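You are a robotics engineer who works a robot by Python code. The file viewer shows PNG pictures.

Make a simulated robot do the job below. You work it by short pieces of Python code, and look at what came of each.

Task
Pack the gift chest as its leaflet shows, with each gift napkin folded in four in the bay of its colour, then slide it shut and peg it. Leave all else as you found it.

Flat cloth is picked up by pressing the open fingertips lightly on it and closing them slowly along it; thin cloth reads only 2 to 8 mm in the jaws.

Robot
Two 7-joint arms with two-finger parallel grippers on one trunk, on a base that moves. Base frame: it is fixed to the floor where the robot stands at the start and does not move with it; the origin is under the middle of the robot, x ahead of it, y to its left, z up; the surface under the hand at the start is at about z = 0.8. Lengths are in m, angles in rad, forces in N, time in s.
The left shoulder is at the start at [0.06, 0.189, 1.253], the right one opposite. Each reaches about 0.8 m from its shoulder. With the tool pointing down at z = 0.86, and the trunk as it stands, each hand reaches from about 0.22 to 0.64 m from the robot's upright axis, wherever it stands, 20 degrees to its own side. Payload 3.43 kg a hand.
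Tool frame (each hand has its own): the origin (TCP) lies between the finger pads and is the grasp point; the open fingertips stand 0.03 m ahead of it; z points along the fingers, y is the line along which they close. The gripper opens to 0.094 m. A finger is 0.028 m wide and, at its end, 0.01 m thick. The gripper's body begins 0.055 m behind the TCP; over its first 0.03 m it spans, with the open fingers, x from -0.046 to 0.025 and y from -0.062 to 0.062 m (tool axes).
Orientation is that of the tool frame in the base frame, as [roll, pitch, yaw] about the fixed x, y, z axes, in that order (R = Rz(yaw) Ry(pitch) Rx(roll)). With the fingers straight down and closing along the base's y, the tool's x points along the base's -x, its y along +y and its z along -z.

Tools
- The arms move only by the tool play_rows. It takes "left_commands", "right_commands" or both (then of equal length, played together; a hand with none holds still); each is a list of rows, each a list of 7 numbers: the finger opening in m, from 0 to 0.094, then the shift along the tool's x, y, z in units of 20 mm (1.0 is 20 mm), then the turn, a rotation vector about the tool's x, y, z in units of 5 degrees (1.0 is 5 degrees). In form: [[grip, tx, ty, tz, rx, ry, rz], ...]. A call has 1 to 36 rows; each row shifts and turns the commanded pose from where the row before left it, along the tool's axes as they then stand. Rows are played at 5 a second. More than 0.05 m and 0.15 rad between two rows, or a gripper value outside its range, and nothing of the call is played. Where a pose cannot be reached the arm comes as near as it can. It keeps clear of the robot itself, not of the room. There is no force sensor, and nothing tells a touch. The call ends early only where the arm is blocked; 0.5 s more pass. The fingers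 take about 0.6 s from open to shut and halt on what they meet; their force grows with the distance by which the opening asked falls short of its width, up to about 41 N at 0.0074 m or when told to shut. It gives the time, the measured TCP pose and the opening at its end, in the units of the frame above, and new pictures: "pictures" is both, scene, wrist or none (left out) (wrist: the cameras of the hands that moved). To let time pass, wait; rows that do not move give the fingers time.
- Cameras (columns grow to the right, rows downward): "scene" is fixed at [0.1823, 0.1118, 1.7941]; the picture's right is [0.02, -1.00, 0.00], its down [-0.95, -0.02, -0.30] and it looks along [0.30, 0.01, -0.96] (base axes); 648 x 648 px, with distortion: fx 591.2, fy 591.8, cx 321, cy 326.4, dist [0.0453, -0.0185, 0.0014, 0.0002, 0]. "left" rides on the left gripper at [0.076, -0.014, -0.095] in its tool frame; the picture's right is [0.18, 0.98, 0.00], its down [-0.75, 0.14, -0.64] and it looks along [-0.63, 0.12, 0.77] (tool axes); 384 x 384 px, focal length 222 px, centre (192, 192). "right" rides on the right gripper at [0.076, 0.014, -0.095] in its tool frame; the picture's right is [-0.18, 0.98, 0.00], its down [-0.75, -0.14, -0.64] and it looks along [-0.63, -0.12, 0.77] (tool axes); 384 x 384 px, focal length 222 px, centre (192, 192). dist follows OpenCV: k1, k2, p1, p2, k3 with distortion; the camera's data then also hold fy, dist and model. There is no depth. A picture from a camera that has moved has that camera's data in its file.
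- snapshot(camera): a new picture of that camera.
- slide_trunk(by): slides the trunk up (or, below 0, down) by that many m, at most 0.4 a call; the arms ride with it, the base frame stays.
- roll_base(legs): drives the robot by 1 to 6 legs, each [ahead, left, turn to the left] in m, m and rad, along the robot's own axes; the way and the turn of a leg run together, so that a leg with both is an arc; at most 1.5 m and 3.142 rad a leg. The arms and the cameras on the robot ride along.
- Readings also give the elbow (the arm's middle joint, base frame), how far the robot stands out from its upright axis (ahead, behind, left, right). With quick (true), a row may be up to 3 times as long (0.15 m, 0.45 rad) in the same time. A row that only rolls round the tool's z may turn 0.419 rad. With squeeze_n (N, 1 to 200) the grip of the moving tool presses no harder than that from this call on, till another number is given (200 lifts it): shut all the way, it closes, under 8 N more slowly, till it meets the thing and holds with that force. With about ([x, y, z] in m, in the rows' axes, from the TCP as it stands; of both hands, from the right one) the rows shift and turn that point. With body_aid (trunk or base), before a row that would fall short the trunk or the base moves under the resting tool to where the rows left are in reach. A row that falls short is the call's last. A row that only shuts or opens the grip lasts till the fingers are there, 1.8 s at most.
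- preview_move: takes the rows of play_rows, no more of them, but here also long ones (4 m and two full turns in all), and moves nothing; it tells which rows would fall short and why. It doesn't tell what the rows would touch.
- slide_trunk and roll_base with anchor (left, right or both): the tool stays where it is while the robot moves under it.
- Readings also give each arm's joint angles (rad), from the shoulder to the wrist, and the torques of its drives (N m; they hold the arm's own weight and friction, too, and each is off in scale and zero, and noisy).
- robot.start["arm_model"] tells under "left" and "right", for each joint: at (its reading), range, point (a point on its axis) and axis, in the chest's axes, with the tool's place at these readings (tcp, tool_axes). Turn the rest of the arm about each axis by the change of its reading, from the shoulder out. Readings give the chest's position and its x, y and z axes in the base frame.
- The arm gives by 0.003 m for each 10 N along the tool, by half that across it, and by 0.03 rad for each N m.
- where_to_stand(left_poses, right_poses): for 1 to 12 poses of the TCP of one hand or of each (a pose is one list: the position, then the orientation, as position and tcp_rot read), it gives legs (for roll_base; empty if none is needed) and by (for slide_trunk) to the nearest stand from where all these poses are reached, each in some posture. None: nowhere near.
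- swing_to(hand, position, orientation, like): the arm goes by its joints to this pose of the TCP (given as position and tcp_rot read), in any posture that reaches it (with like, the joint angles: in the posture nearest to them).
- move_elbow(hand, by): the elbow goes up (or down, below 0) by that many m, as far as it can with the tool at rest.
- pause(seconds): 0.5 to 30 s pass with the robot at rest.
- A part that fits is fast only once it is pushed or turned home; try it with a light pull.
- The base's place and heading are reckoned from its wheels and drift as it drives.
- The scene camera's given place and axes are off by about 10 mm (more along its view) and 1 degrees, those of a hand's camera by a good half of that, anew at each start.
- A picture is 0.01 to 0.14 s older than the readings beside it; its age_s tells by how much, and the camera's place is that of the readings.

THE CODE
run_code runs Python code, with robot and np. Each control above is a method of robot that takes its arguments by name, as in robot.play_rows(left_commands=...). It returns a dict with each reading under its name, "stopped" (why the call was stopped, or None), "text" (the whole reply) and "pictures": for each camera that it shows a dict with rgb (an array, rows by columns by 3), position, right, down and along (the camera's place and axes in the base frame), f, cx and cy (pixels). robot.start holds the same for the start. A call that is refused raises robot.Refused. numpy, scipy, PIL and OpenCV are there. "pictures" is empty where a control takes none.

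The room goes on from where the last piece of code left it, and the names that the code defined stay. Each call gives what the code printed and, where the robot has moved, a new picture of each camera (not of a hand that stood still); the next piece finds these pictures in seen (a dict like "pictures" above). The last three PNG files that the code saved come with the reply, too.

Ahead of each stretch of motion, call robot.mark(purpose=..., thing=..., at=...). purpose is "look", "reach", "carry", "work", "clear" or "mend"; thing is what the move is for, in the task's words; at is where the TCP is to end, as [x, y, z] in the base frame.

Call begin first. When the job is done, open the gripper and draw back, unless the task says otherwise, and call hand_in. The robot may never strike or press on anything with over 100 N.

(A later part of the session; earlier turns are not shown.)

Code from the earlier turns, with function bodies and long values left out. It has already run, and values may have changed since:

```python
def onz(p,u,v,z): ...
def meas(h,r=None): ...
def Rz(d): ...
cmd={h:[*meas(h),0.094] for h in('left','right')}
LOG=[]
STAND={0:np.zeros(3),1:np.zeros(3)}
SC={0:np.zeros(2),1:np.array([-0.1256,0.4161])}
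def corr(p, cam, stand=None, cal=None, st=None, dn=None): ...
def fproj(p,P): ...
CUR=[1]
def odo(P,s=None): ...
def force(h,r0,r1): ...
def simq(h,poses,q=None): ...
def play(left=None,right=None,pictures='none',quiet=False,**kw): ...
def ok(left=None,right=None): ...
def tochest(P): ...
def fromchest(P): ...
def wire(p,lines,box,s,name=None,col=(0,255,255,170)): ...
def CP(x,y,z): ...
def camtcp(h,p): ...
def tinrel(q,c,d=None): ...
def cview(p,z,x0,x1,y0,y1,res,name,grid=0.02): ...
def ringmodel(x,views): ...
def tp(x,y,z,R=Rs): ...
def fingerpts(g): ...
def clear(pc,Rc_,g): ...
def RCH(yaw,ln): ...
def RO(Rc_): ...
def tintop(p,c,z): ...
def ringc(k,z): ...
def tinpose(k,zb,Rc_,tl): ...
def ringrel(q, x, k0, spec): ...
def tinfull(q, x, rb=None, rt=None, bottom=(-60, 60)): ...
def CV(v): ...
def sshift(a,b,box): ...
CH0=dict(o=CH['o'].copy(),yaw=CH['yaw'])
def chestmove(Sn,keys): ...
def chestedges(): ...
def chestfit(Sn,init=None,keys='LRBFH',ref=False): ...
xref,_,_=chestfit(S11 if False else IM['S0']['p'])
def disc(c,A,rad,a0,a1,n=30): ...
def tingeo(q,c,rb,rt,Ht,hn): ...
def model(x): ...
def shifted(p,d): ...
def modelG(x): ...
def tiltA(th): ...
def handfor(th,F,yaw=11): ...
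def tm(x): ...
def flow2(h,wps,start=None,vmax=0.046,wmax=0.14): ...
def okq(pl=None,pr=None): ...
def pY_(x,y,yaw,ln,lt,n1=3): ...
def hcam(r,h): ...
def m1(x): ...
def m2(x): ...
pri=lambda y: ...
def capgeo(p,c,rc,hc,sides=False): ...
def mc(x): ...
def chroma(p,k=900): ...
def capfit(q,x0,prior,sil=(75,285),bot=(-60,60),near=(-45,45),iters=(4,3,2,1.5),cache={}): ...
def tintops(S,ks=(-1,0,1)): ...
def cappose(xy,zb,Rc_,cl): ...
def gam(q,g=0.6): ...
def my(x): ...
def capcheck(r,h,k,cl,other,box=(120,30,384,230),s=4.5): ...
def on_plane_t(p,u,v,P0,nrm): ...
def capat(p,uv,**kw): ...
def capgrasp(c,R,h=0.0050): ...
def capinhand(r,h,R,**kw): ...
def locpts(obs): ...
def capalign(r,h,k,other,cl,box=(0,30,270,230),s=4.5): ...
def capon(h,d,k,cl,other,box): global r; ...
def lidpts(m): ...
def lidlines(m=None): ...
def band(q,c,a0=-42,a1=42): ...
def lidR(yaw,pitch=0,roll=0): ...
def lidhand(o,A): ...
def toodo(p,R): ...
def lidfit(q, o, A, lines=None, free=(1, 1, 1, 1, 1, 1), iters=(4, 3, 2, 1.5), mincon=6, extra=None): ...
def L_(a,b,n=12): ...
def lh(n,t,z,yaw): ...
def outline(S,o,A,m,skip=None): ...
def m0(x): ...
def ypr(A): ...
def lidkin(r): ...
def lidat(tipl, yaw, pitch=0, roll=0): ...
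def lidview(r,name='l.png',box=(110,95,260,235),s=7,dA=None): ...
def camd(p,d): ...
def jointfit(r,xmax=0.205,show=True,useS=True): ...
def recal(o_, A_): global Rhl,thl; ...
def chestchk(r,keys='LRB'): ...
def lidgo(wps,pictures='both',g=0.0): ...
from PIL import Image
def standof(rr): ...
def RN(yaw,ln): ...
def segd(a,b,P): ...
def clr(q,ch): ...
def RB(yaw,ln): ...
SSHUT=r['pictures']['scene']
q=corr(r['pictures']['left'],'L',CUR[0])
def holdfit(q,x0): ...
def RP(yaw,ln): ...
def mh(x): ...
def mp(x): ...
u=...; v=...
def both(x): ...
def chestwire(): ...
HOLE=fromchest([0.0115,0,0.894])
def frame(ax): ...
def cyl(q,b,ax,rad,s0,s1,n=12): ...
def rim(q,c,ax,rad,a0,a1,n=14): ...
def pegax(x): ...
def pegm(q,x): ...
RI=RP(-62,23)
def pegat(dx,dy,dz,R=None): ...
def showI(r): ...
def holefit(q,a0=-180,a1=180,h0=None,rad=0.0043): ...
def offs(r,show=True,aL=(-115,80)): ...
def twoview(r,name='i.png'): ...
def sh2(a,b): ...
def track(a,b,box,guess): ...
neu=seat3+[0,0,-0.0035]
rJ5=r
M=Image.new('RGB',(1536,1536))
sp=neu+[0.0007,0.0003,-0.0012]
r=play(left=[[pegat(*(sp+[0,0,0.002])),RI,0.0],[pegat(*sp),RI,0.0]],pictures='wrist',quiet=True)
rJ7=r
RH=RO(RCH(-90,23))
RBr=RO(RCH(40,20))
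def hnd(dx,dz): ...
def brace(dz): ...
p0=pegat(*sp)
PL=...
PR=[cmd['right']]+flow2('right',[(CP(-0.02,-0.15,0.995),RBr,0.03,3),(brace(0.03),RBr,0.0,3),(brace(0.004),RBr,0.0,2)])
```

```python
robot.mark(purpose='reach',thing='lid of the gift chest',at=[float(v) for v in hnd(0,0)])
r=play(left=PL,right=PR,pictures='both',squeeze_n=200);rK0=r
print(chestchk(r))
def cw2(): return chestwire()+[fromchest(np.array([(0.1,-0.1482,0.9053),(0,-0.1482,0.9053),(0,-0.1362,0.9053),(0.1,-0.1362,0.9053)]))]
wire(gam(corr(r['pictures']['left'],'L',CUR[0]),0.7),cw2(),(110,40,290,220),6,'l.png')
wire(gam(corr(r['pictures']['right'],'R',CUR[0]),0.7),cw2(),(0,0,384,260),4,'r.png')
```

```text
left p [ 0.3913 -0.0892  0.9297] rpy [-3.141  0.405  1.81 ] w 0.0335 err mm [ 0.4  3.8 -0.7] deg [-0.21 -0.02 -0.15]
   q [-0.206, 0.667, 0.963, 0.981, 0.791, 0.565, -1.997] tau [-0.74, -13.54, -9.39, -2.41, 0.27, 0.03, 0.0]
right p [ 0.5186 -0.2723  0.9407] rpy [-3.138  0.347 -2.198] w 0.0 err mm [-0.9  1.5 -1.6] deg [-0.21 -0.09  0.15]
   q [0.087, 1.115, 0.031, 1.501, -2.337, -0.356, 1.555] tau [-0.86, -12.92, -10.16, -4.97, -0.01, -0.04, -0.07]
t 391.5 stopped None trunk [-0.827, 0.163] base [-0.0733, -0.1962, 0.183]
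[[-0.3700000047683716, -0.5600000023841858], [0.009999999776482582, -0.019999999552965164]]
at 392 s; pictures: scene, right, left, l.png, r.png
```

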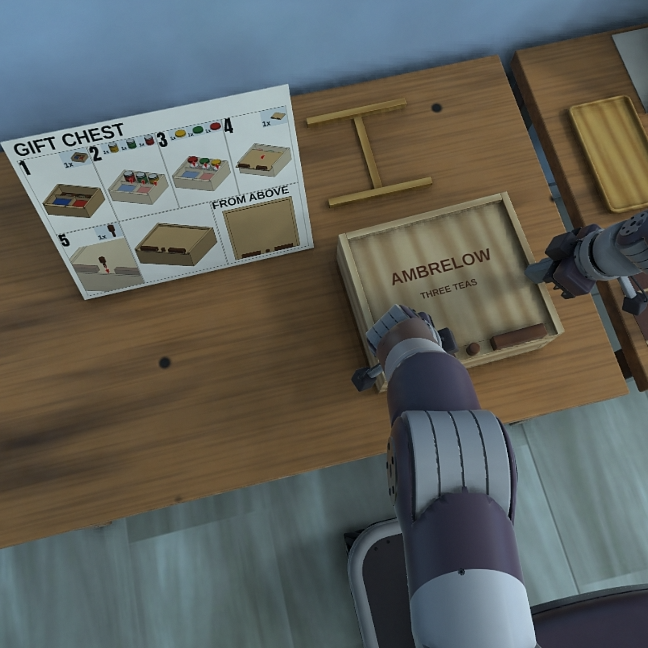

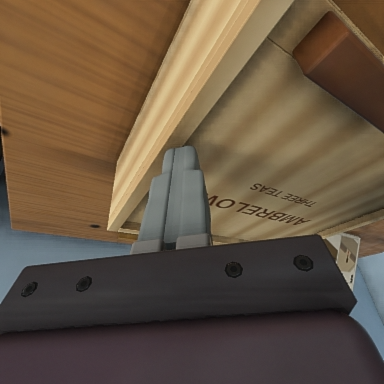

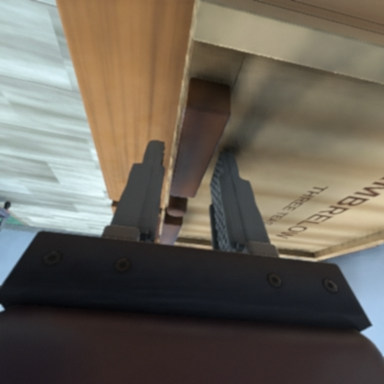

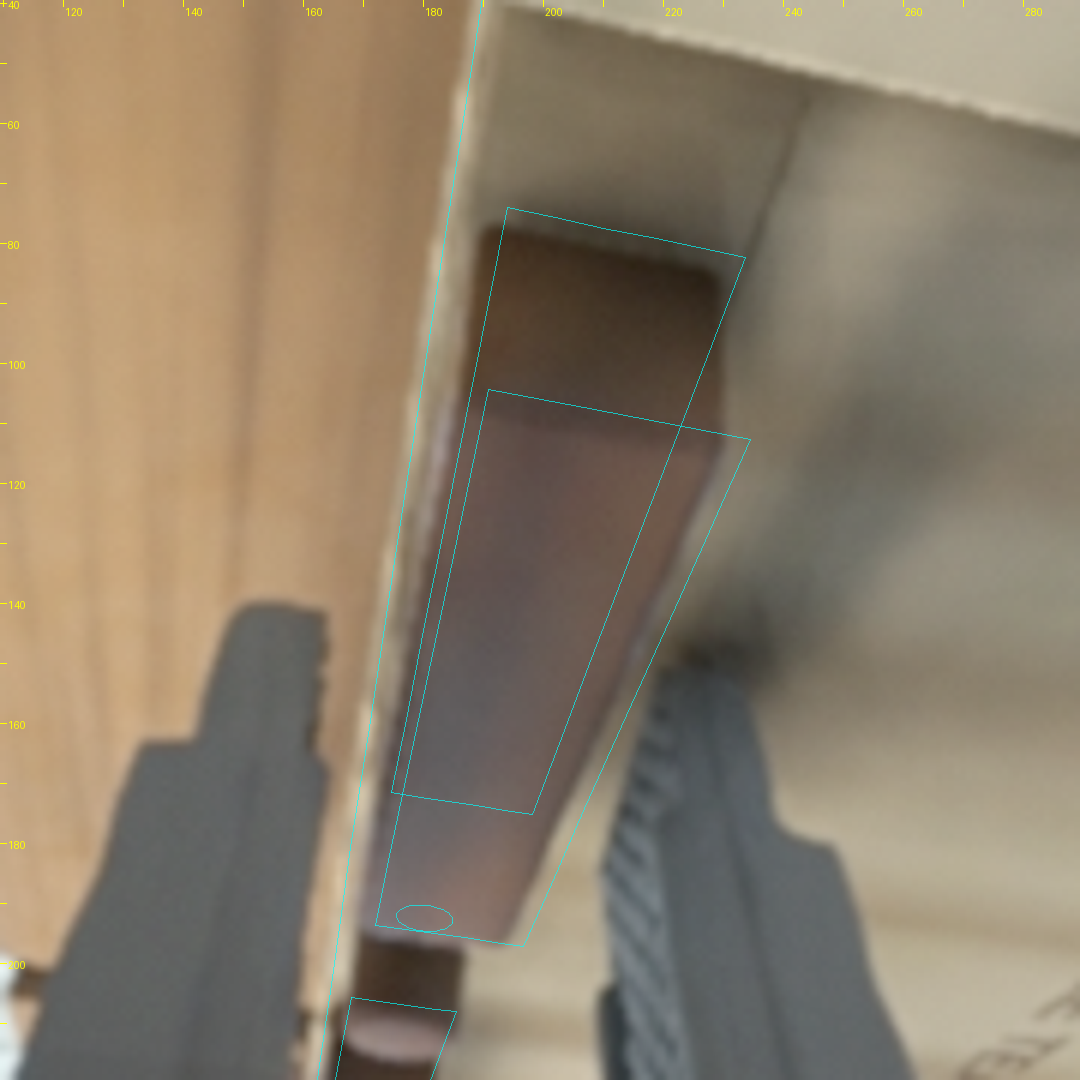

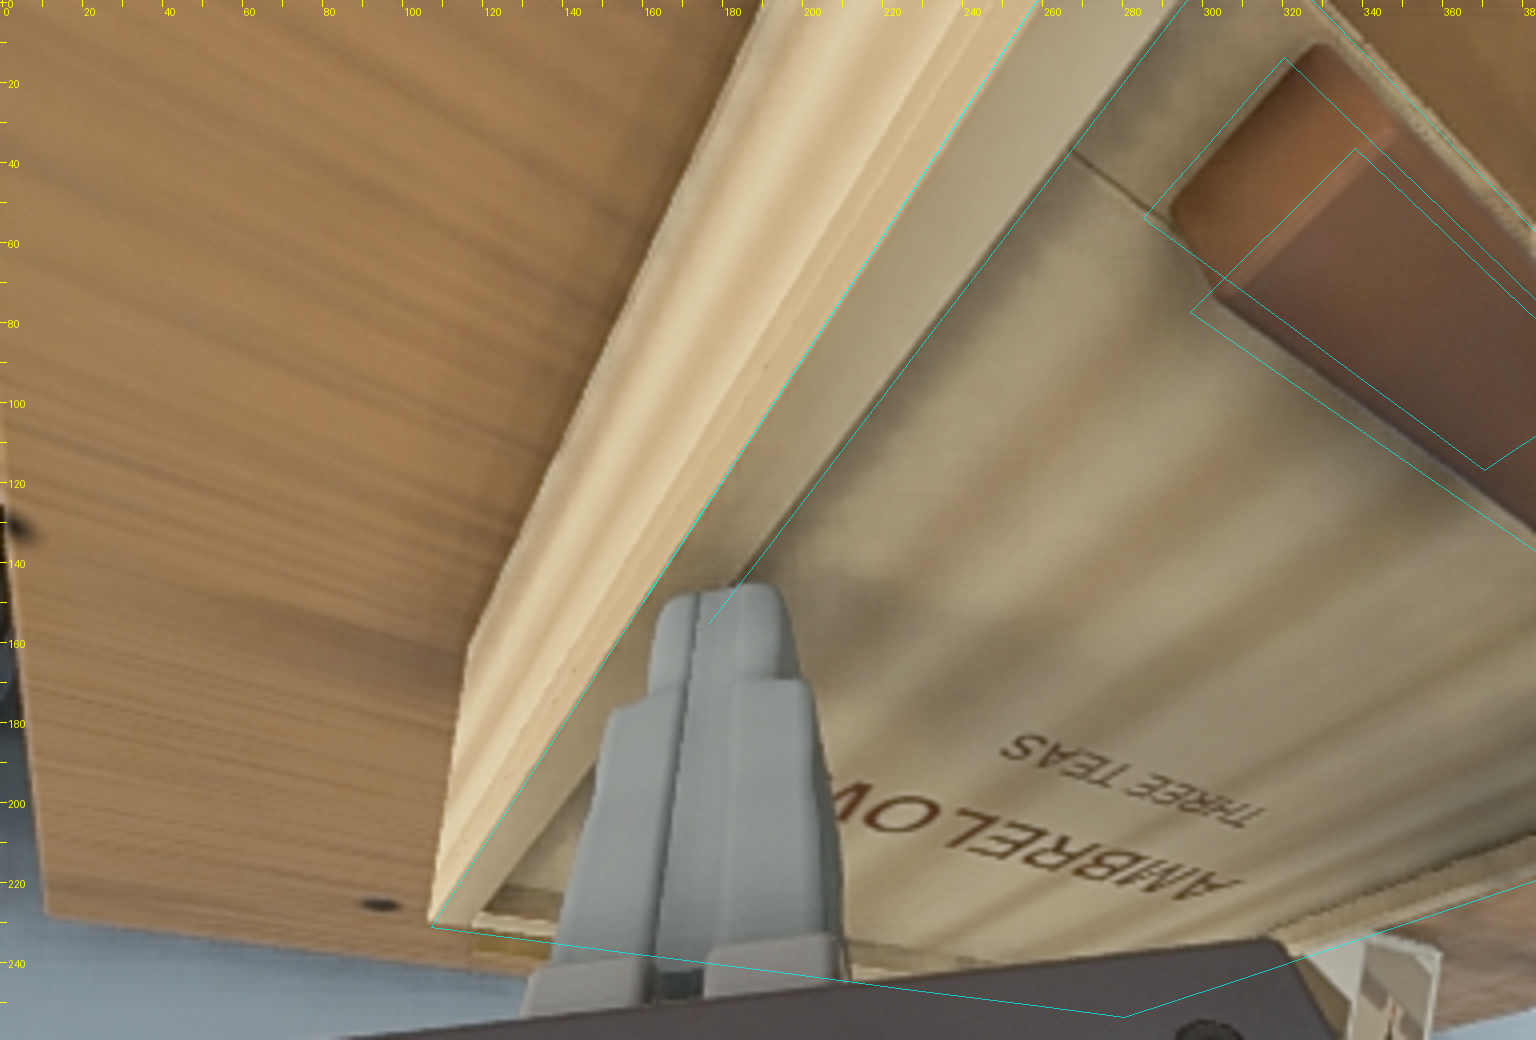

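```python
qL=corr(r['pictures']['left'],'L',CUR[0]);pm,Rm=meas('left',r)
e=[Rm.T@(odo(onz(qL,u,v,0.912))-pm) for u,v in[(169.2,194),(194.3,196),(176.3,150),(214.5,153)]];print(np.round(e,4))
oy=np.mean([a[1] for a in e]);print('handle off centre',oy)
assert abs(oy)<0.003
robot.mark(purpose='work',thing='lid of the gift chest',at=[float(v) for v in hnd(oy+0.001,0)])
PR=[[brace(dz),RBr,0.0] for dz in(-0.001,-0.007,-0.012)]
PL=[[hnd(oy,0),RH,g] for g in(0.029,0.024,0.0)]
r=play(left=PL,right=PR,pictures='both',squeeze_n=200);rK1=r
print('R force',force('right',rK0,r),'L force',force('left',rK0,r),chestchk(r))
PL=[[hnd(oy+dx,0),RH,0.0] for dx in(0.002,0.0045)]
r=play(left=PL,pictures='both');r['pictures']['right']=robot.snapshot(camera='right')['pictures']['right'];rK2=r
print('R force',force('right',rK0,r),'L force',force('left',rK1,r),chestchk(r))
def lidsh(a,b):
    print('R cam: handle',track(a['pictures']['right'],b['pictures']['right'],(288,8,345,80),(0,0)).round(2),'wall',sshift(a['pictures']['right'],b['pictures']['right'],(100,150,135,232)).round(2),'| L cam: wall corner',track(a['pictures']['left'],b['pictures']['left'],(190,0,225,47),(0,0)).round(2),'handle',track(a['pictures']['left'],b['pictures']['left'],(192,72,236,112),(0,0)).round(2),'| scene: handle',sshift(a['pictures']['scene'],b['pictures']['scene'],(500,322,545,342)).round(2),'text',sshift(a['pictures']['scene'],b['pictures']['scene'],(390,245,495,290)).round(2))
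lidsh(rK0,rK1);lidsh(rK1,rK2)
```

```text
[[-0.0289 -0.0109  0.0317]
 [-0.0266  0.0078  0.0306]
 [ 0.0205 -0.0116  0.0105]
 [ 0.0231  0.0088  0.0093]]
handle off centre -0.0014432962700535817
left p [ 0.3883 -0.0871  0.93  ] rpy [3.14  0.405 1.81 ] w 0.0193 err mm [-1.2  6.2 -0.4] deg [-0.18 -0.13 -0.1 ]
   q [-0.206, 0.677, 0.956, 0.976, 0.784, 0.569, -1.99] tau [-0.14, -12.52, -9.24, -2.76, 0.28, -0.25, -0.05]
right p [ 0.5184 -0.2712  0.9386] rpy [-3.13   0.351 -2.199] w 0.0 err mm [-1.1  2.6 12.3] deg [-0.28 -0.57 -0.07]
   q [0.087, 1.134, 0.031, 1.48, -2.332, -0.351, 1.55] tau [-1.2, -2.08, 0.8, 0.86, -0.44, -0.04, -0.1]
t 393.0 stopped None trunk [-0.827, 0.163] base [-0.0733, -0.1962, 0.183]
R force [ 1.7979  0.3472 23.1059] L force [-1.5736  0.2524  2.4898] [[-0.3799999952316284, -0.6100000143051147], [-0.009999999776482582, -0.10000000149011612]]
left p [ 0.3899 -0.0886  0.9305] rpy [-3.14   0.407  1.808] w 0.0193 err mm [-4.   3.6  0.1] deg [-0.33  0.01 -0.29]
   q [-0.206, 0.691, 0.944, 0.967, 0.777, 0.578, -1.981] tau [-0.76, -11.29, -9.12, -2.62, 0.09, -0.77, 0.21]
t 393.6 stopped None trunk [-0.827, 0.163] base [-0.0734, -0.1962, 0.183]
R force [ 2.6746  0.0237 22.2136] L force [-1.934   0.7036  4.4699] [[-0.36000001430511475, -0.49000000953674316], [-0.019999999552965164, -0.09000000357627869]]
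R cam: handle [ 7.45 -0.04] wall [0.82 0.55] | L cam: wall corner [ 0. -0.] handle [-0.44  1.5 ] | scene: handle [0.8  1.01] text [0.03 1.47]
R cam: handle [-4.36  1.74] wall [ 0.07 -0.13] | L cam: wall corner [0. 0.] handle [0.   0.05] | scene: handle [-0.31 -1.22] text [ 0.35 -1.37]
at 394 s; pictures: scene, left
```

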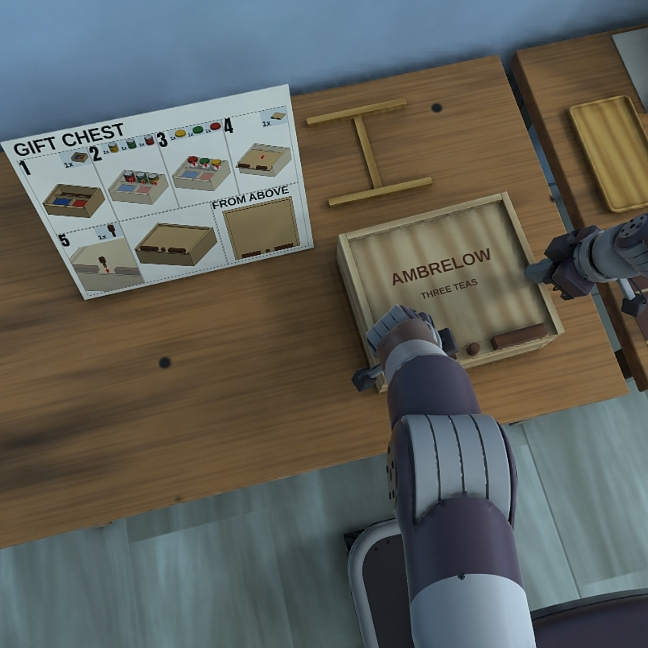

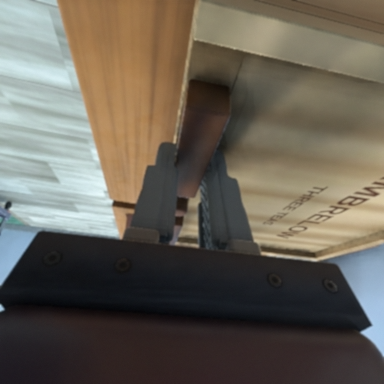

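```python
PL=[[hnd(oy+dx,0),RH,0.0] for dx in(0.007,0.0095)]
r=play(left=PL,pictures='both');r['pictures']['right']=robot.snapshot(camera='right')['pictures']['right'];rK3=r
print('R force',force('right',rK0,r),'L force',force('left',rK1,r),chestchk(r))
lidsh(rK2,rK3)
print('text vs first shut',sshift(SSHUT,r['pictures']['scene'],(390,245,495,290)).round(2),sshift(SSHUT,r['pictures']['scene'],(500,322,545,342)).round(2))
```

```text
left p [ 0.3913 -0.0891  0.9308] rpy [-3.135  0.407  1.808] w 0.0193 err mm [-7.5  1.9  0.4] deg [-0.39  0.26 -0.4 ]
   q [-0.204, 0.703, 0.932, 0.958, 0.766, 0.588, -1.974] tau [1.25, -13.58, -12.74, -6.88, 0.9, -2.65, -0.04]
t 394.1 stopped None trunk [-0.827, 0.163] base [-0.0734, -0.1962, 0.183]
R force [ 5.9136  0.1929 19.3385] L force [-12.9093   3.3437   6.8021] [[-0.36000001430511475, -0.4699999988079071], [0.009999999776482582, -0.05000000074505806]]
R cam: handle [0.03 0.81] wall [ 0.1 -0.5] | L cam: wall corner [-0.64  0.6 ] handle [-0.03  0.26] | scene: handle [-0.55 -0.05] text [ 0.03 -0.33]
text vs first shut [ 0.42 -0.1 ] [-0.08  0.  ]
at 394 s; pictures: scene
```

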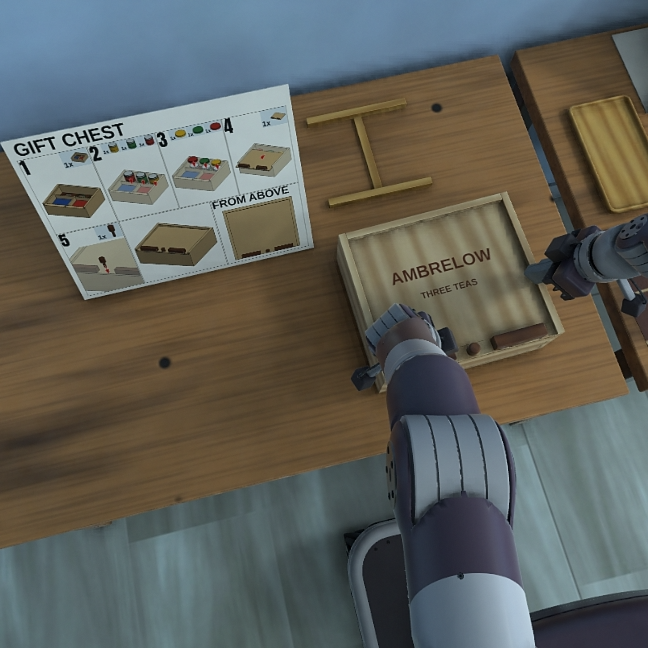

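```python
r=play(left=[[hnd(oy+0.0125,0),RH,0.0]],pictures='both',quiet=True);r['pictures']['right']=robot.snapshot(camera='right')['pictures']['right'];rK4=r
print('R force',force('right',rK0,r),'L force',force('left',rK1,r),chestchk(r));lidsh(rK3,rK4)
r=play(left=[[hnd(oy+dx,0),RH,0.0] for dx in(0.007,0.0025)],pictures='both');r['pictures']['right']=robot.snapshot(camera='right')['pictures']['right'];rK5=r
print('R force',force('right',rK0,r),'L force',force('left',rK1,r),chestchk(r));lidsh(rK4,rK5)
print('text vs first shut',sshift(SSHUT,r['pictures']['scene'],(390,245,495,290)).round(2),sshift(SSHUT,r['pictures']['scene'],(500,322,545,342)).round(2))
```

```text
R force [ 4.6285 -1.3883 19.4383] L force [-15.6867   7.6949   6.8591] [[0.009999999776482582, -1.8700000047683716], [0.6600000262260437, -0.3799999952316284]]
R cam: handle [-0.1   1.45] wall [-0.77 -0.34] | L cam: wall corner [ 0.52 -0.31] handle [ 0.   -0.22] | scene: handle [-1.12 -0.17] text [ 0.16 -0.9 ]
left p [ 0.3915 -0.0891  0.9294] rpy [-3.142  0.407  1.808] w 0.0193 err mm [-0.5  3.6 -1. ] deg [-0.31 -0.1  -0.24]
   q [-0.206, 0.689, 0.946, 0.967, 0.777, 0.576, -1.981] tau [-2.46, -12.33, -8.42, -2.06, 0.85, 0.65, 0.06]
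t 395.5 stopped None trunk [-0.827, 0.163] base [-0.0732, -0.1962, 0.183]
R force [ 2.6604 -0.0921 20.8314] L force [ 2.8651  5.3333 -0.0154] [[0.009999999776482582, -2.1600000858306885], [0.7300000190734863, -0.4000000059604645]]
R cam: handle [-0.17 -0.47] wall [-0.43  0.89] | L cam: wall corner [0. 0.] handle [0.07 0.04] | scene: handle [0.19 0.11] text [-0.42  0.51]
text vs first shut [ 0.2  -0.47] [-1.  -0.1]
at 395 s; pictures: scene
```

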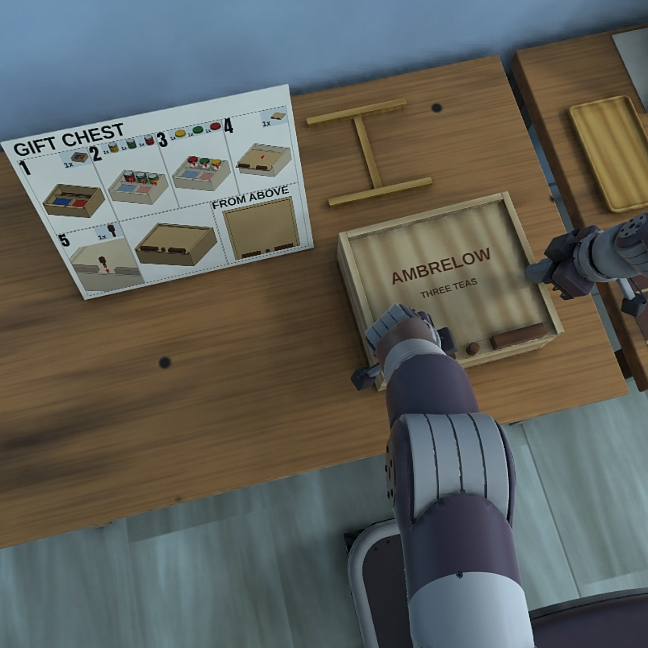

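```python
M=Image.new('RGB',(1680,1200))
for j,rr in enumerate([rK0,rK1,rK2,rK3,rK4,rK5]):
    M.paste(wire(gam(rr['pictures']['left'],0.7),[],(180,15,250,90),8),(560*(j%3),600*(j//3)))
M.save('m.png')
for nm,rr in zip('012345',[rK0,rK1,rK2,rK3,rK4,rK5]):
    a=rK3['pictures']['left'];b=rr['pictures']['left']
    print(nm,'wall',sshift(a,b,(184,2,206,38)).round(2),'lid',sshift(a,b,(205,62,250,100)).round(2))
```

```text
0 wall [ 0.24 -1.82] lid [ 0.05 -2.01]
1 wall [ 8.69 12.02] lid [-0.18 -0.16]
2 wall [0.55 0.73] lid [-0.09 -0.23]
3 wall [-0.  0.] lid [ 0. -0.]
4 wall [0.56 0.37] lid [-0.03 -0.15]
5 wall [-0.32 13.25] lid [ 0.11 -0.03]
at 395 s; pictures: m.png
```

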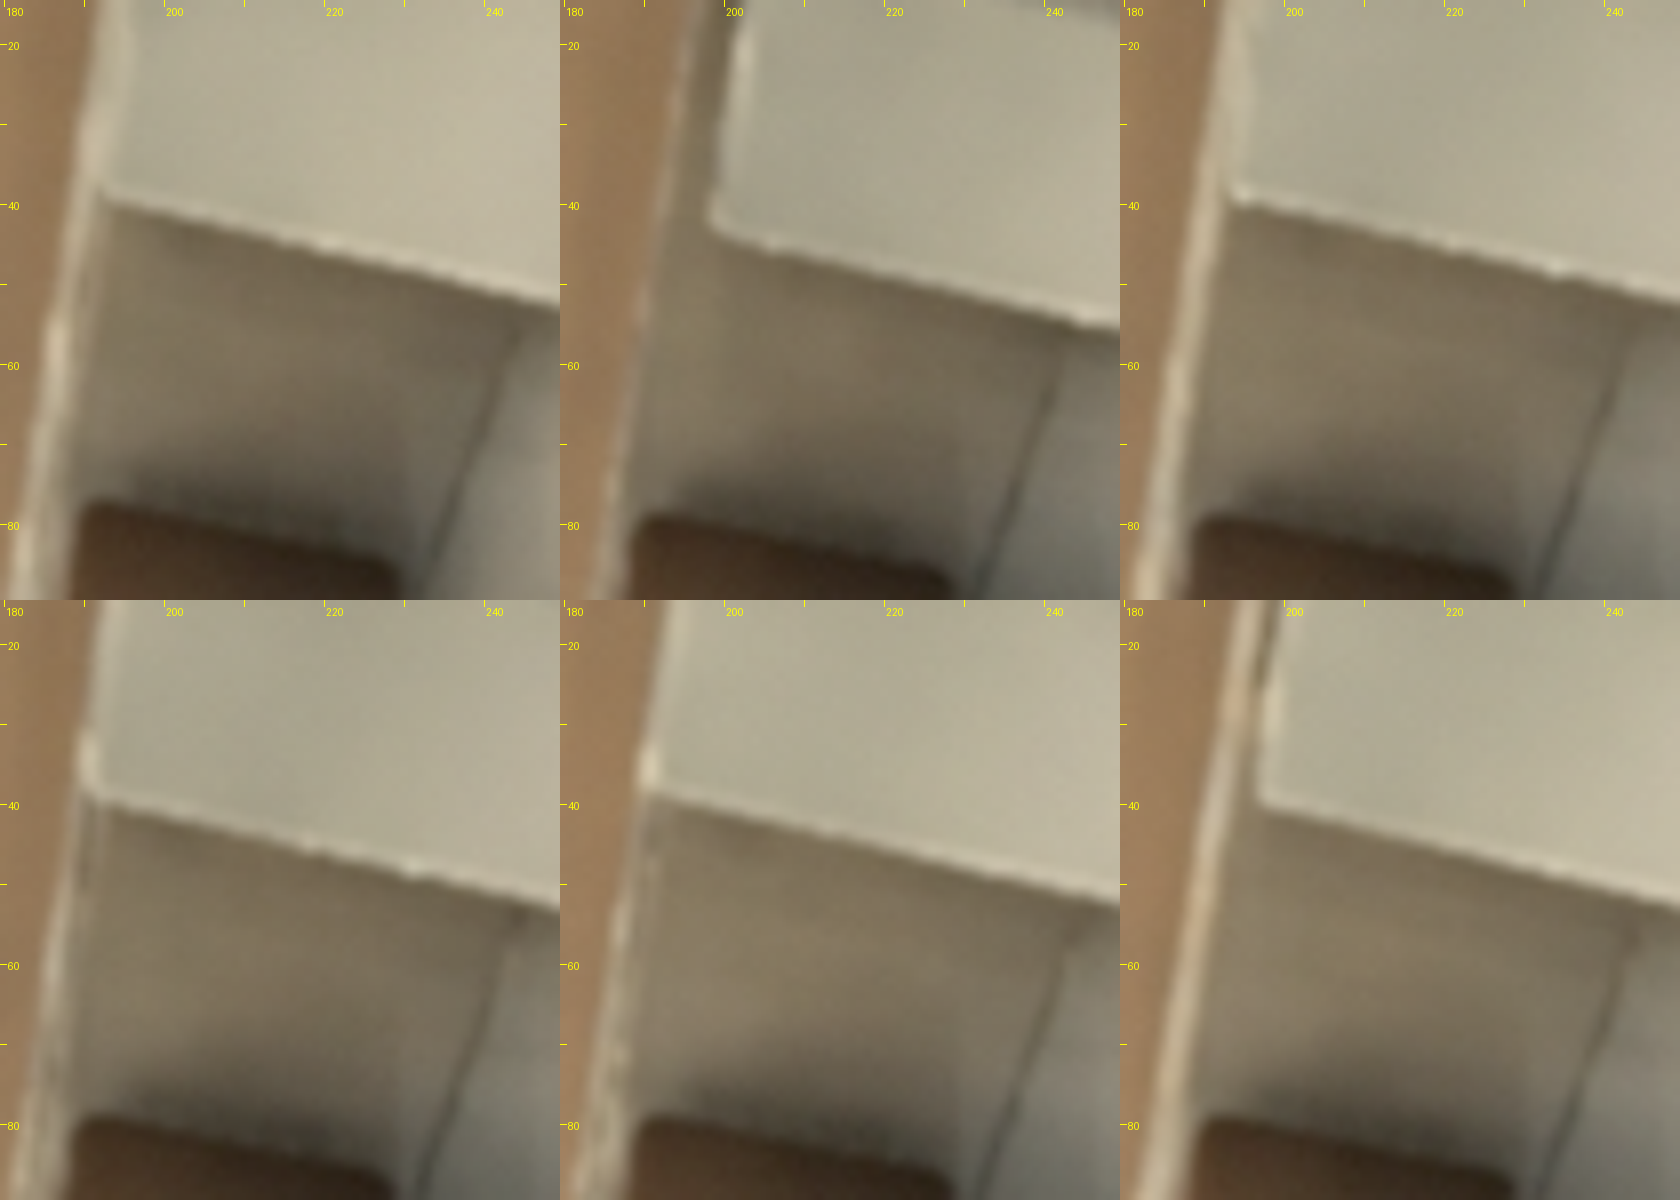

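```python
robot.mark(purpose='work',thing='lid of the gift chest',at=[float(v) for v in hnd(oy+0.006,0)])
r=play(left=[[hnd(oy+dx,0),RH,0.0] for dx in(0.006,0.0092)],pictures='both');r['pictures']['right']=robot.snapshot(camera='right')['pictures']['right'];rK6=r
print('L force',force('left',rK1,r),chestchk(r))
M=Image.new('RGB',(1120,600))
for j,rr in enumerate([rK3,rK6]): M.paste(wire(gam(rr['pictures']['left'],0.7),[],(180,15,250,90),8),(560*j,0))
M.save('m.png')
```

```text
left p [ 0.3926 -0.0882  0.9299] rpy [-3.134  0.403  1.802] w 0.0193 err mm [-5.9  2.9 -0.5] deg [-0.18  0.37 -0.77]
   q [-0.204, 0.709, 0.927, 0.955, 0.757, 0.592, -1.97] tau [-0.27, -14.29, -12.88, -6.48, 1.4, -1.57, 0.05]
t 396.0 stopped None trunk [-0.827, 0.163] base [-0.0734, -0.1962, 0.183]
L force [-9.1754  6.7396  2.9535] [[0.05000000074505806, -2.0299999713897705], [0.7799999713897705, -0.3400000035762787]]
at 396 s; pictures: scene, m.png
```

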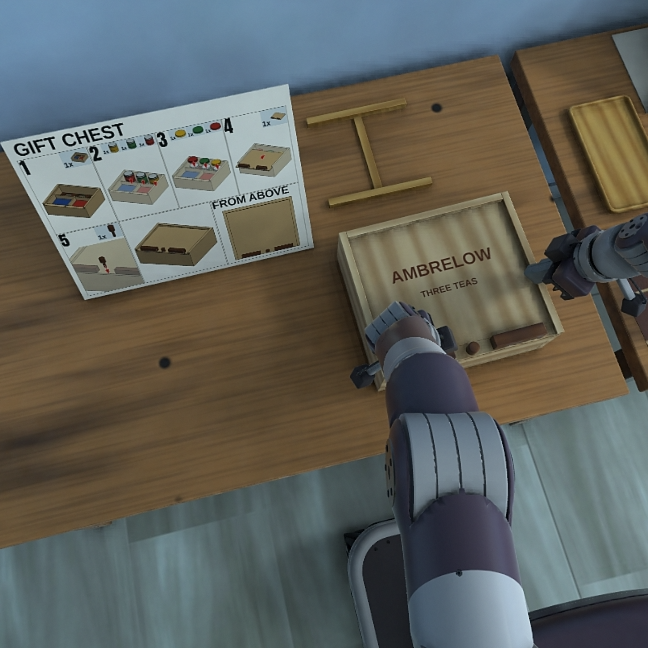

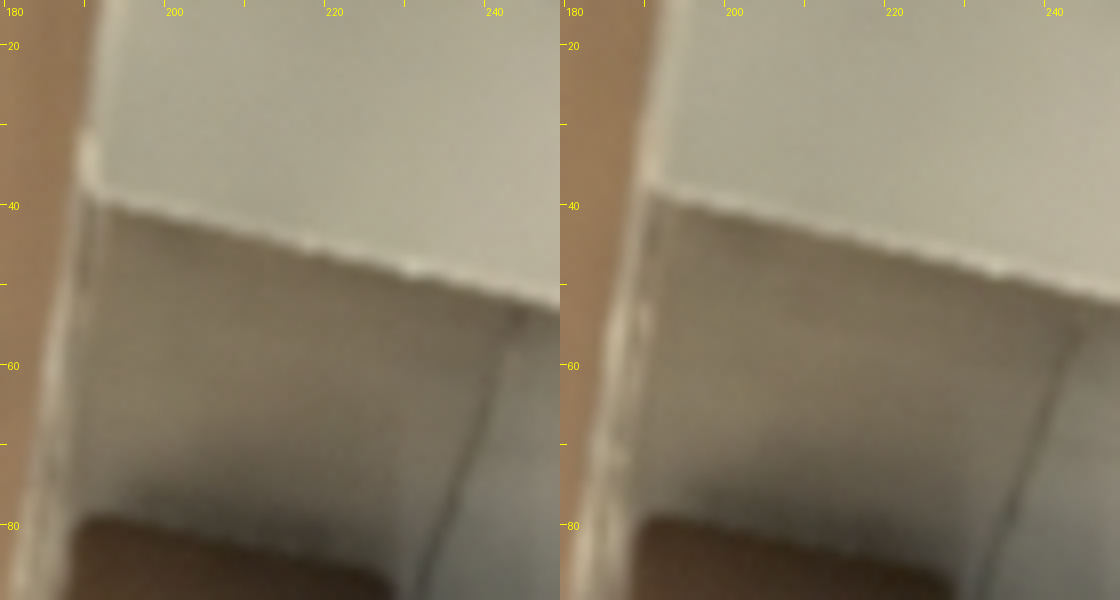

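```python
pl0=hnd(oy+0.0085,0)
robot.mark(purpose='clear',thing='lid of the gift chest',at=[float(v) for v in hnd(0.004,0.05)])
PL=[[pl0,RH,0.048]]+flow2('left',[(hnd(0.004,0.05),RH,0.055,4)],start=[pl0,RH,0.048])
PR=[[brace(-0.012),RBr,0.0],[brace(-0.003),RBr,0.0]]+flow2('right',[(brace(0.05),RBr,0.03,3)],start=[brace(-0.003),RBr,0.0])
assert ok(left=PL+[PL[-1]]*(len(PR)-len(PL)),right=PR+[PR[-1]]*(len(PL)-len(PR)))
r=play(left=PL,right=PR,pictures='both');rL0=r
print(chestchk(r),'text vs rK6',sshift(rK6['pictures']['scene'],r['pictures']['scene'],(390,245,495,290)).round(2))
wire(gam(r['pictures']['left'],0.7),[],(130,0,270,220),5.5,'l.png')
im=r['pictures']['scene']['rgb']
Image.fromarray(im[180:420,320:600]).resize((1260,1080),Image.BICUBIC).save('s.png')
```

```text
every row is in reach
left p [ 0.393  -0.0878  0.9799] rpy [3.139 0.407 1.814] w 0.0556 err mm [-1.8  4.2 -0.5] deg [-0.28 -0.21  0.15]
   q [-0.206, 0.534, 0.935, 1.073, 0.724, 0.614, -1.913] tau [-0.93, -13.16, -9.82, -2.66, 0.33, -0.02, -0.03]
right p [ 0.5199 -0.2696  0.989 ] rpy [ 3.139  0.347 -2.206] w 0.0301 err mm [0.4 4.2 0.7] deg [-0.01  0.18 -0.19]
   q [0.086, 1.018, -0.005, 1.566, -2.454, -0.414, 1.689] tau [-0.63, -12.34, -10.18, -5.86, -0.01, -0.04, -0.04]
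t 398.5 stopped None trunk [-0.827, 0.163] base [-0.0733, -0.1962, 0.183]
[[0.029999999329447746, -2.049999952316284], [0.7300000190734863, -0.4699999988079071]] text vs rK6 [-0.04 -0.02]
at 398 s; pictures: scene, right, left, l.png, s.png
```

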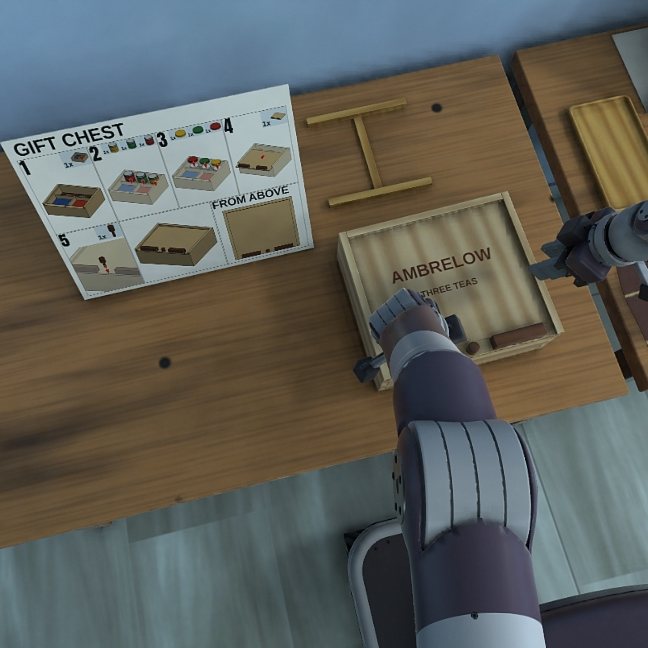

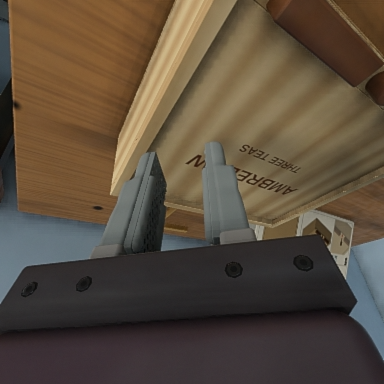

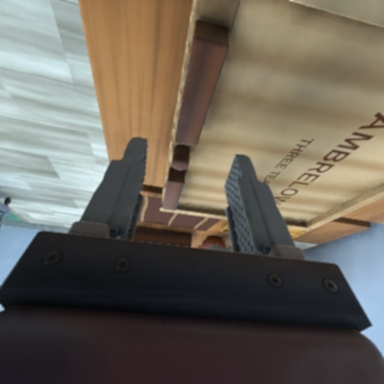

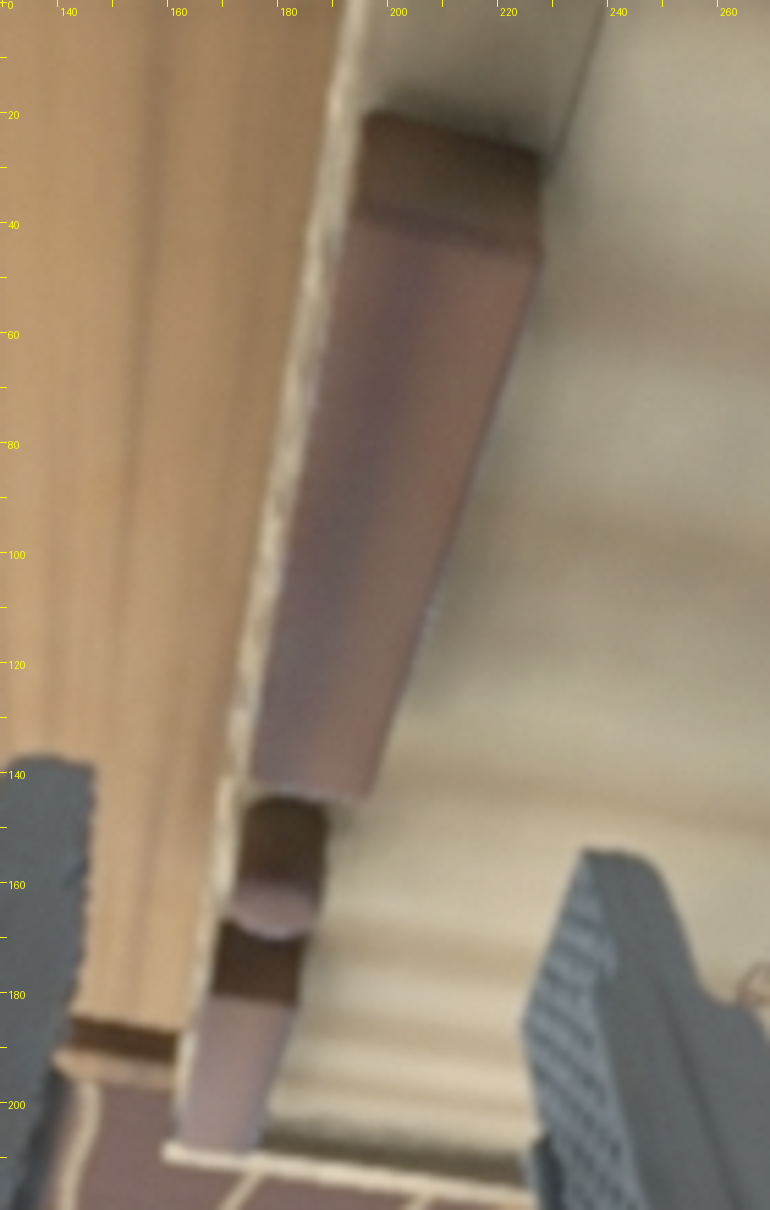

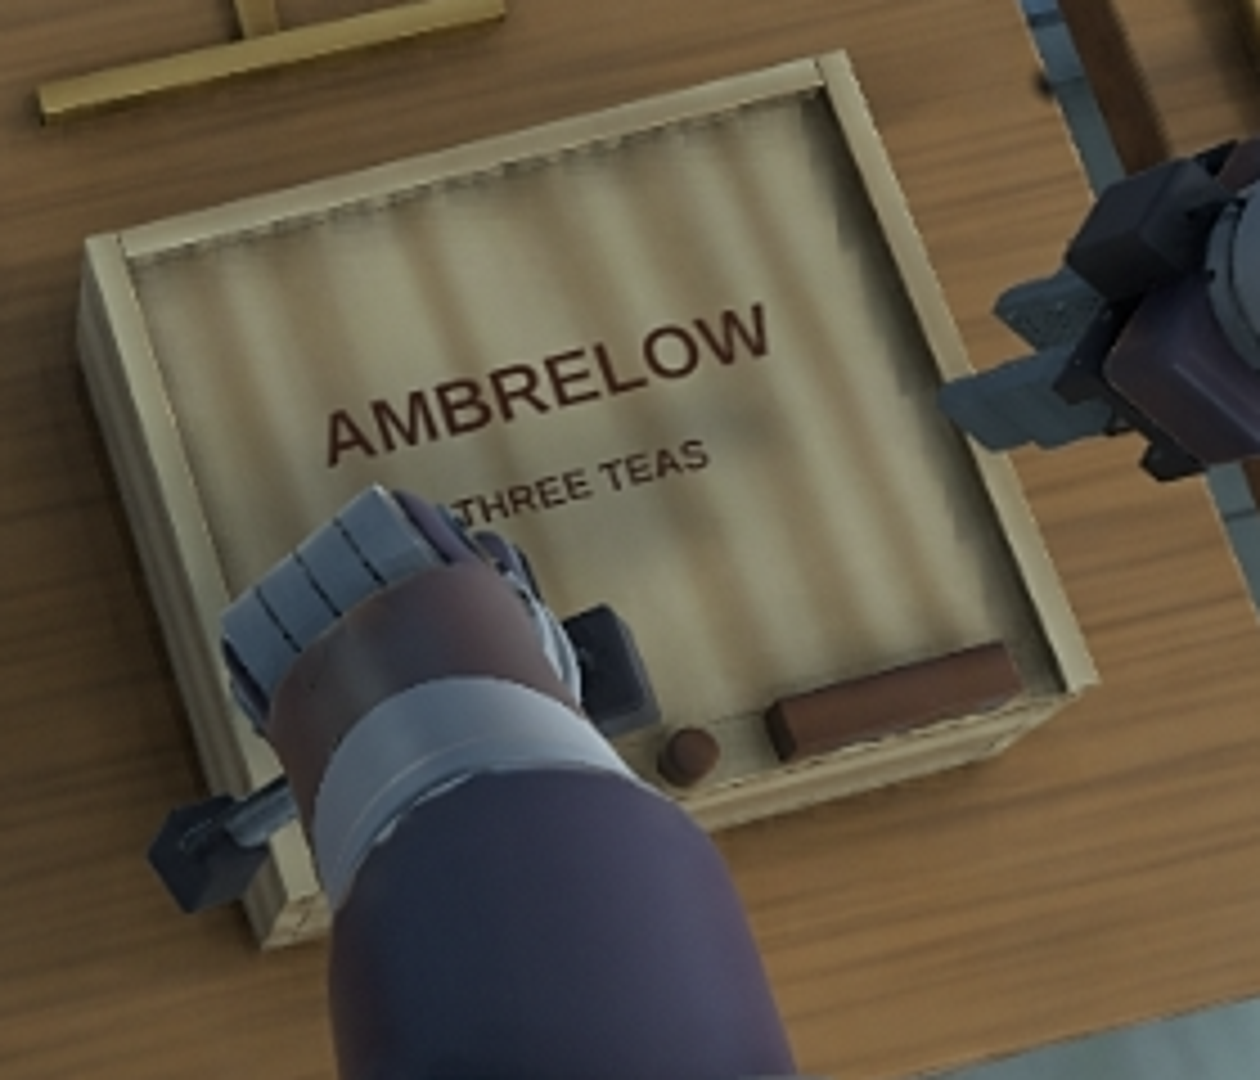

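```python
pL=CP(-0.085,0.21,1.03);pR=CP(-0.105,-0.105,1.02)
PL=flow2('left',[(pL,RO(RCH(-80,23)),0.075,6)]);PR=flow2('right',[(pR,RO(RCH(38,22)),0.075,6)])
n=max(len(PL),len(PR));assert ok(left=PL+[PL[-1]]*(n-len(PL)),right=PR+[PR[-1]]*(n-len(PR)))
robot.mark(purpose='clear',thing='gift chest',at=[float(v) for v in pL])
r=play(left=PL,right=PR,pictures='both');rEnd=r
print(chestchk(r),'text vs rK6',sshift(rK6['pictures']['scene'],r['pictures']['scene'],(390,245,495,290)).round(2))
S0=robot.start['pictures']['scene'];S1=r['pictures']['scene']
print('leaflet',sshift(S0,S1,(200,90,300,240)).round(2),'chest back corners vs start',[sshift(S0,S1,b).round(1) for b in[(325,215,356,250),(490,182,525,215)]])
q=gam(corr(r['pictures']['right'],'R',CUR[0]),0.7);u,v=fproj(q,HOLE)[0].round().astype(int)
wire(q,[],(u-50,v-30,u+50,v+40),14,'r.png')
Image.fromarray(np.hstack([S0['rgb'],S1['rgb']])).save('s.png')
```

```text
every row is in reach
left p [0.2647 0.0292 1.0296] rpy [-3.139  0.408  1.985] w 0.0754 err mm [ 1.2  5.  -0.4] deg [-0.4  -0.03 -0.17]
   q [0.169, -0.04, 1.199, 1.532, 0.808, 0.581, -2.227] tau [-0.59, -7.49, -9.37, -2.13, 0.19, 0.18, 0.01]
right p [ 0.3182 -0.2835  1.0207] rpy [ 3.141  0.38  -2.239] w 0.0751 err mm [-1.2  2.9  0.7] deg [-0.16  0.17 -0.12]
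   q [0.07, 0.255, 0.672, 2.089, -1.072, -0.304, 0.302] tau [-1.13, -7.12, -8.15, -3.23, -0.15, -0.41, -0.03]
t 400.8 stopped None trunk [-0.827, 0.163] base [-0.0733, -0.1962, 0.183]
[[-0.05000000074505806, -2.109999895095825], [0.7200000286102295, -0.4399999976158142]] text vs rK6 [-0.03 -0.02]
Traceback (most recent call last):
  File "code230", line 8, in <module>
    print('leaflet',sshift(S0,S1,(200,90,300,240)).round(2),'chest back corners vs start',[sshift(S0,S1,b).round(1) for b in[(325,215,356,250),(490,182,525,215)]])
                                                                                           ~~~~~~^^^^^^^^^
  File "code117", line 12, in sshift
    _,M=cv2.findTransformECC(A,B,np.eye(2,3,dtype=np.float32),cv2.MOTION_TRANSLATION,(3,200,1e-6),None,3);return M[:,2]
        ~~~~~~~~~~~~~~~~~~~~^^^^^^^^^^^^^^^^^^^^^^^^^^^^^^^^^^^^^^^^^^^^^^^^^^^^^^^^^^^^^^^^^^^^^^^^^^^^^
cv2.error: OpenCV(4.12.0) /io/opencv/modules/video/src/ecc.cpp:589: error: (-7:Iterations do not converge) The algorithm stopped before its convergence. The correlation is going to be minimized. Images may be uncorrelated or non-overlapped in function 'findTransformECC'
at 401 s; pictures: scene, right, left
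```

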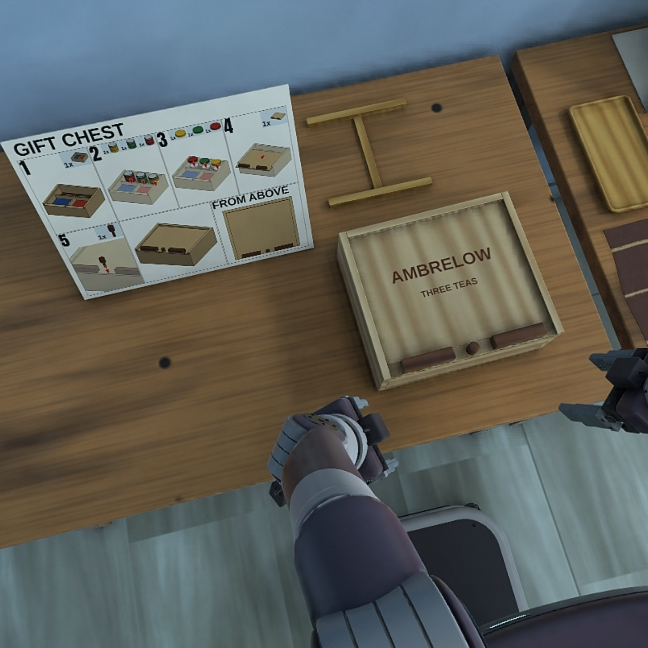

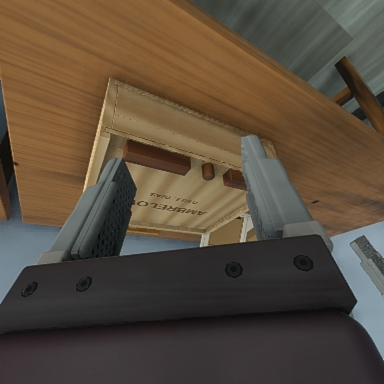

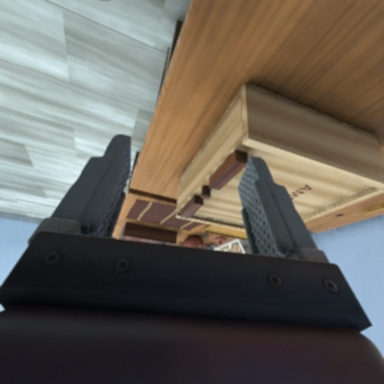

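```python
q=gam(corr(r['pictures']['right'],'R',CUR[0]),0.7);u,v=fproj(q,HOLE)[0].round().astype(int)
wire(q,[],(u-50,v-30,u+50,v+40),14,'r.png')
Image.fromarray(np.hstack([S0['rgb'],S1['rgb']])).save('s.png')
for nm,b in[('leaflet',(200,90,300,240)),('tray',(570,95,645,215))]:
    try: print(nm,sshift(S0,S1,b).round(2))
    except Exception as e: print(nm,'n/a')
x,_,_=chestfit(S1,keys='LRB');x=x-(xref-np.r_[CH0['o'][:2],CH0['yaw']]);print('chest moved mm',(x[:2]-CH0['o'][:2])*1000,'deg',np.degrees(x[2]-CH0['yaw']))
```

```text
leaflet [0.08 0.02]
tray [0.03 0.  ]
x [ 0.3999 -0.1267  0.2998] rms px 0.15 n 42 sd mm [0.21 0.22 1.4 ]
chest moved mm [12.7495  4.3002] deg 0.35190896164946767
at 401 s; pictures: r.png, s.png
```

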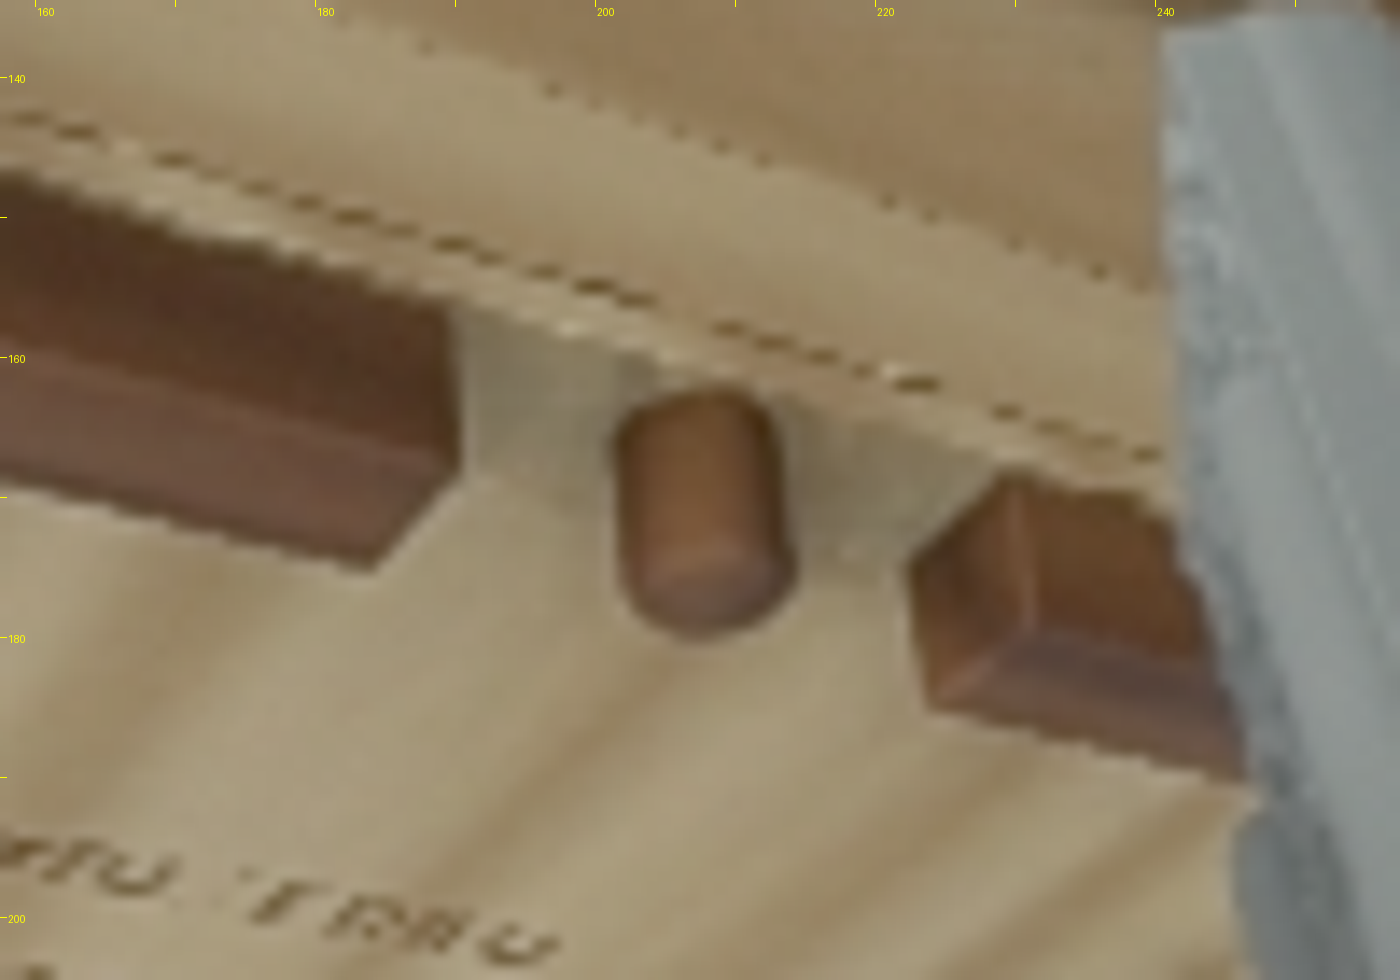

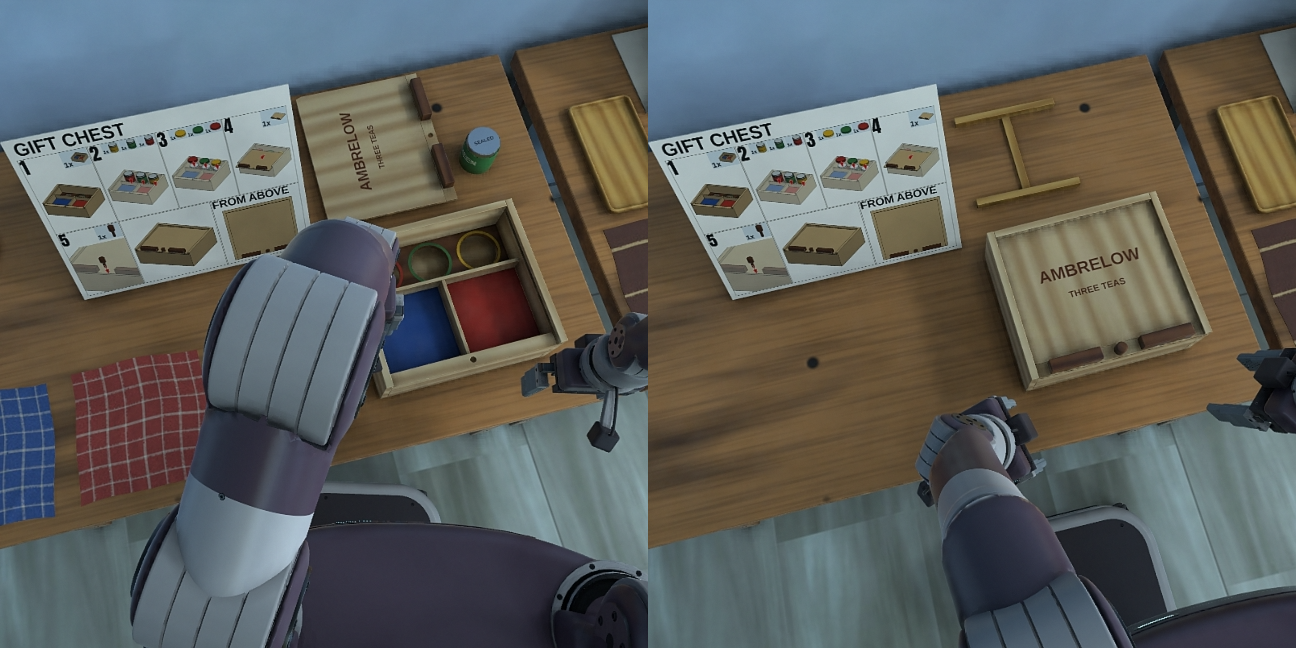

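Request:
hand_in()

```text
Handed in.
```

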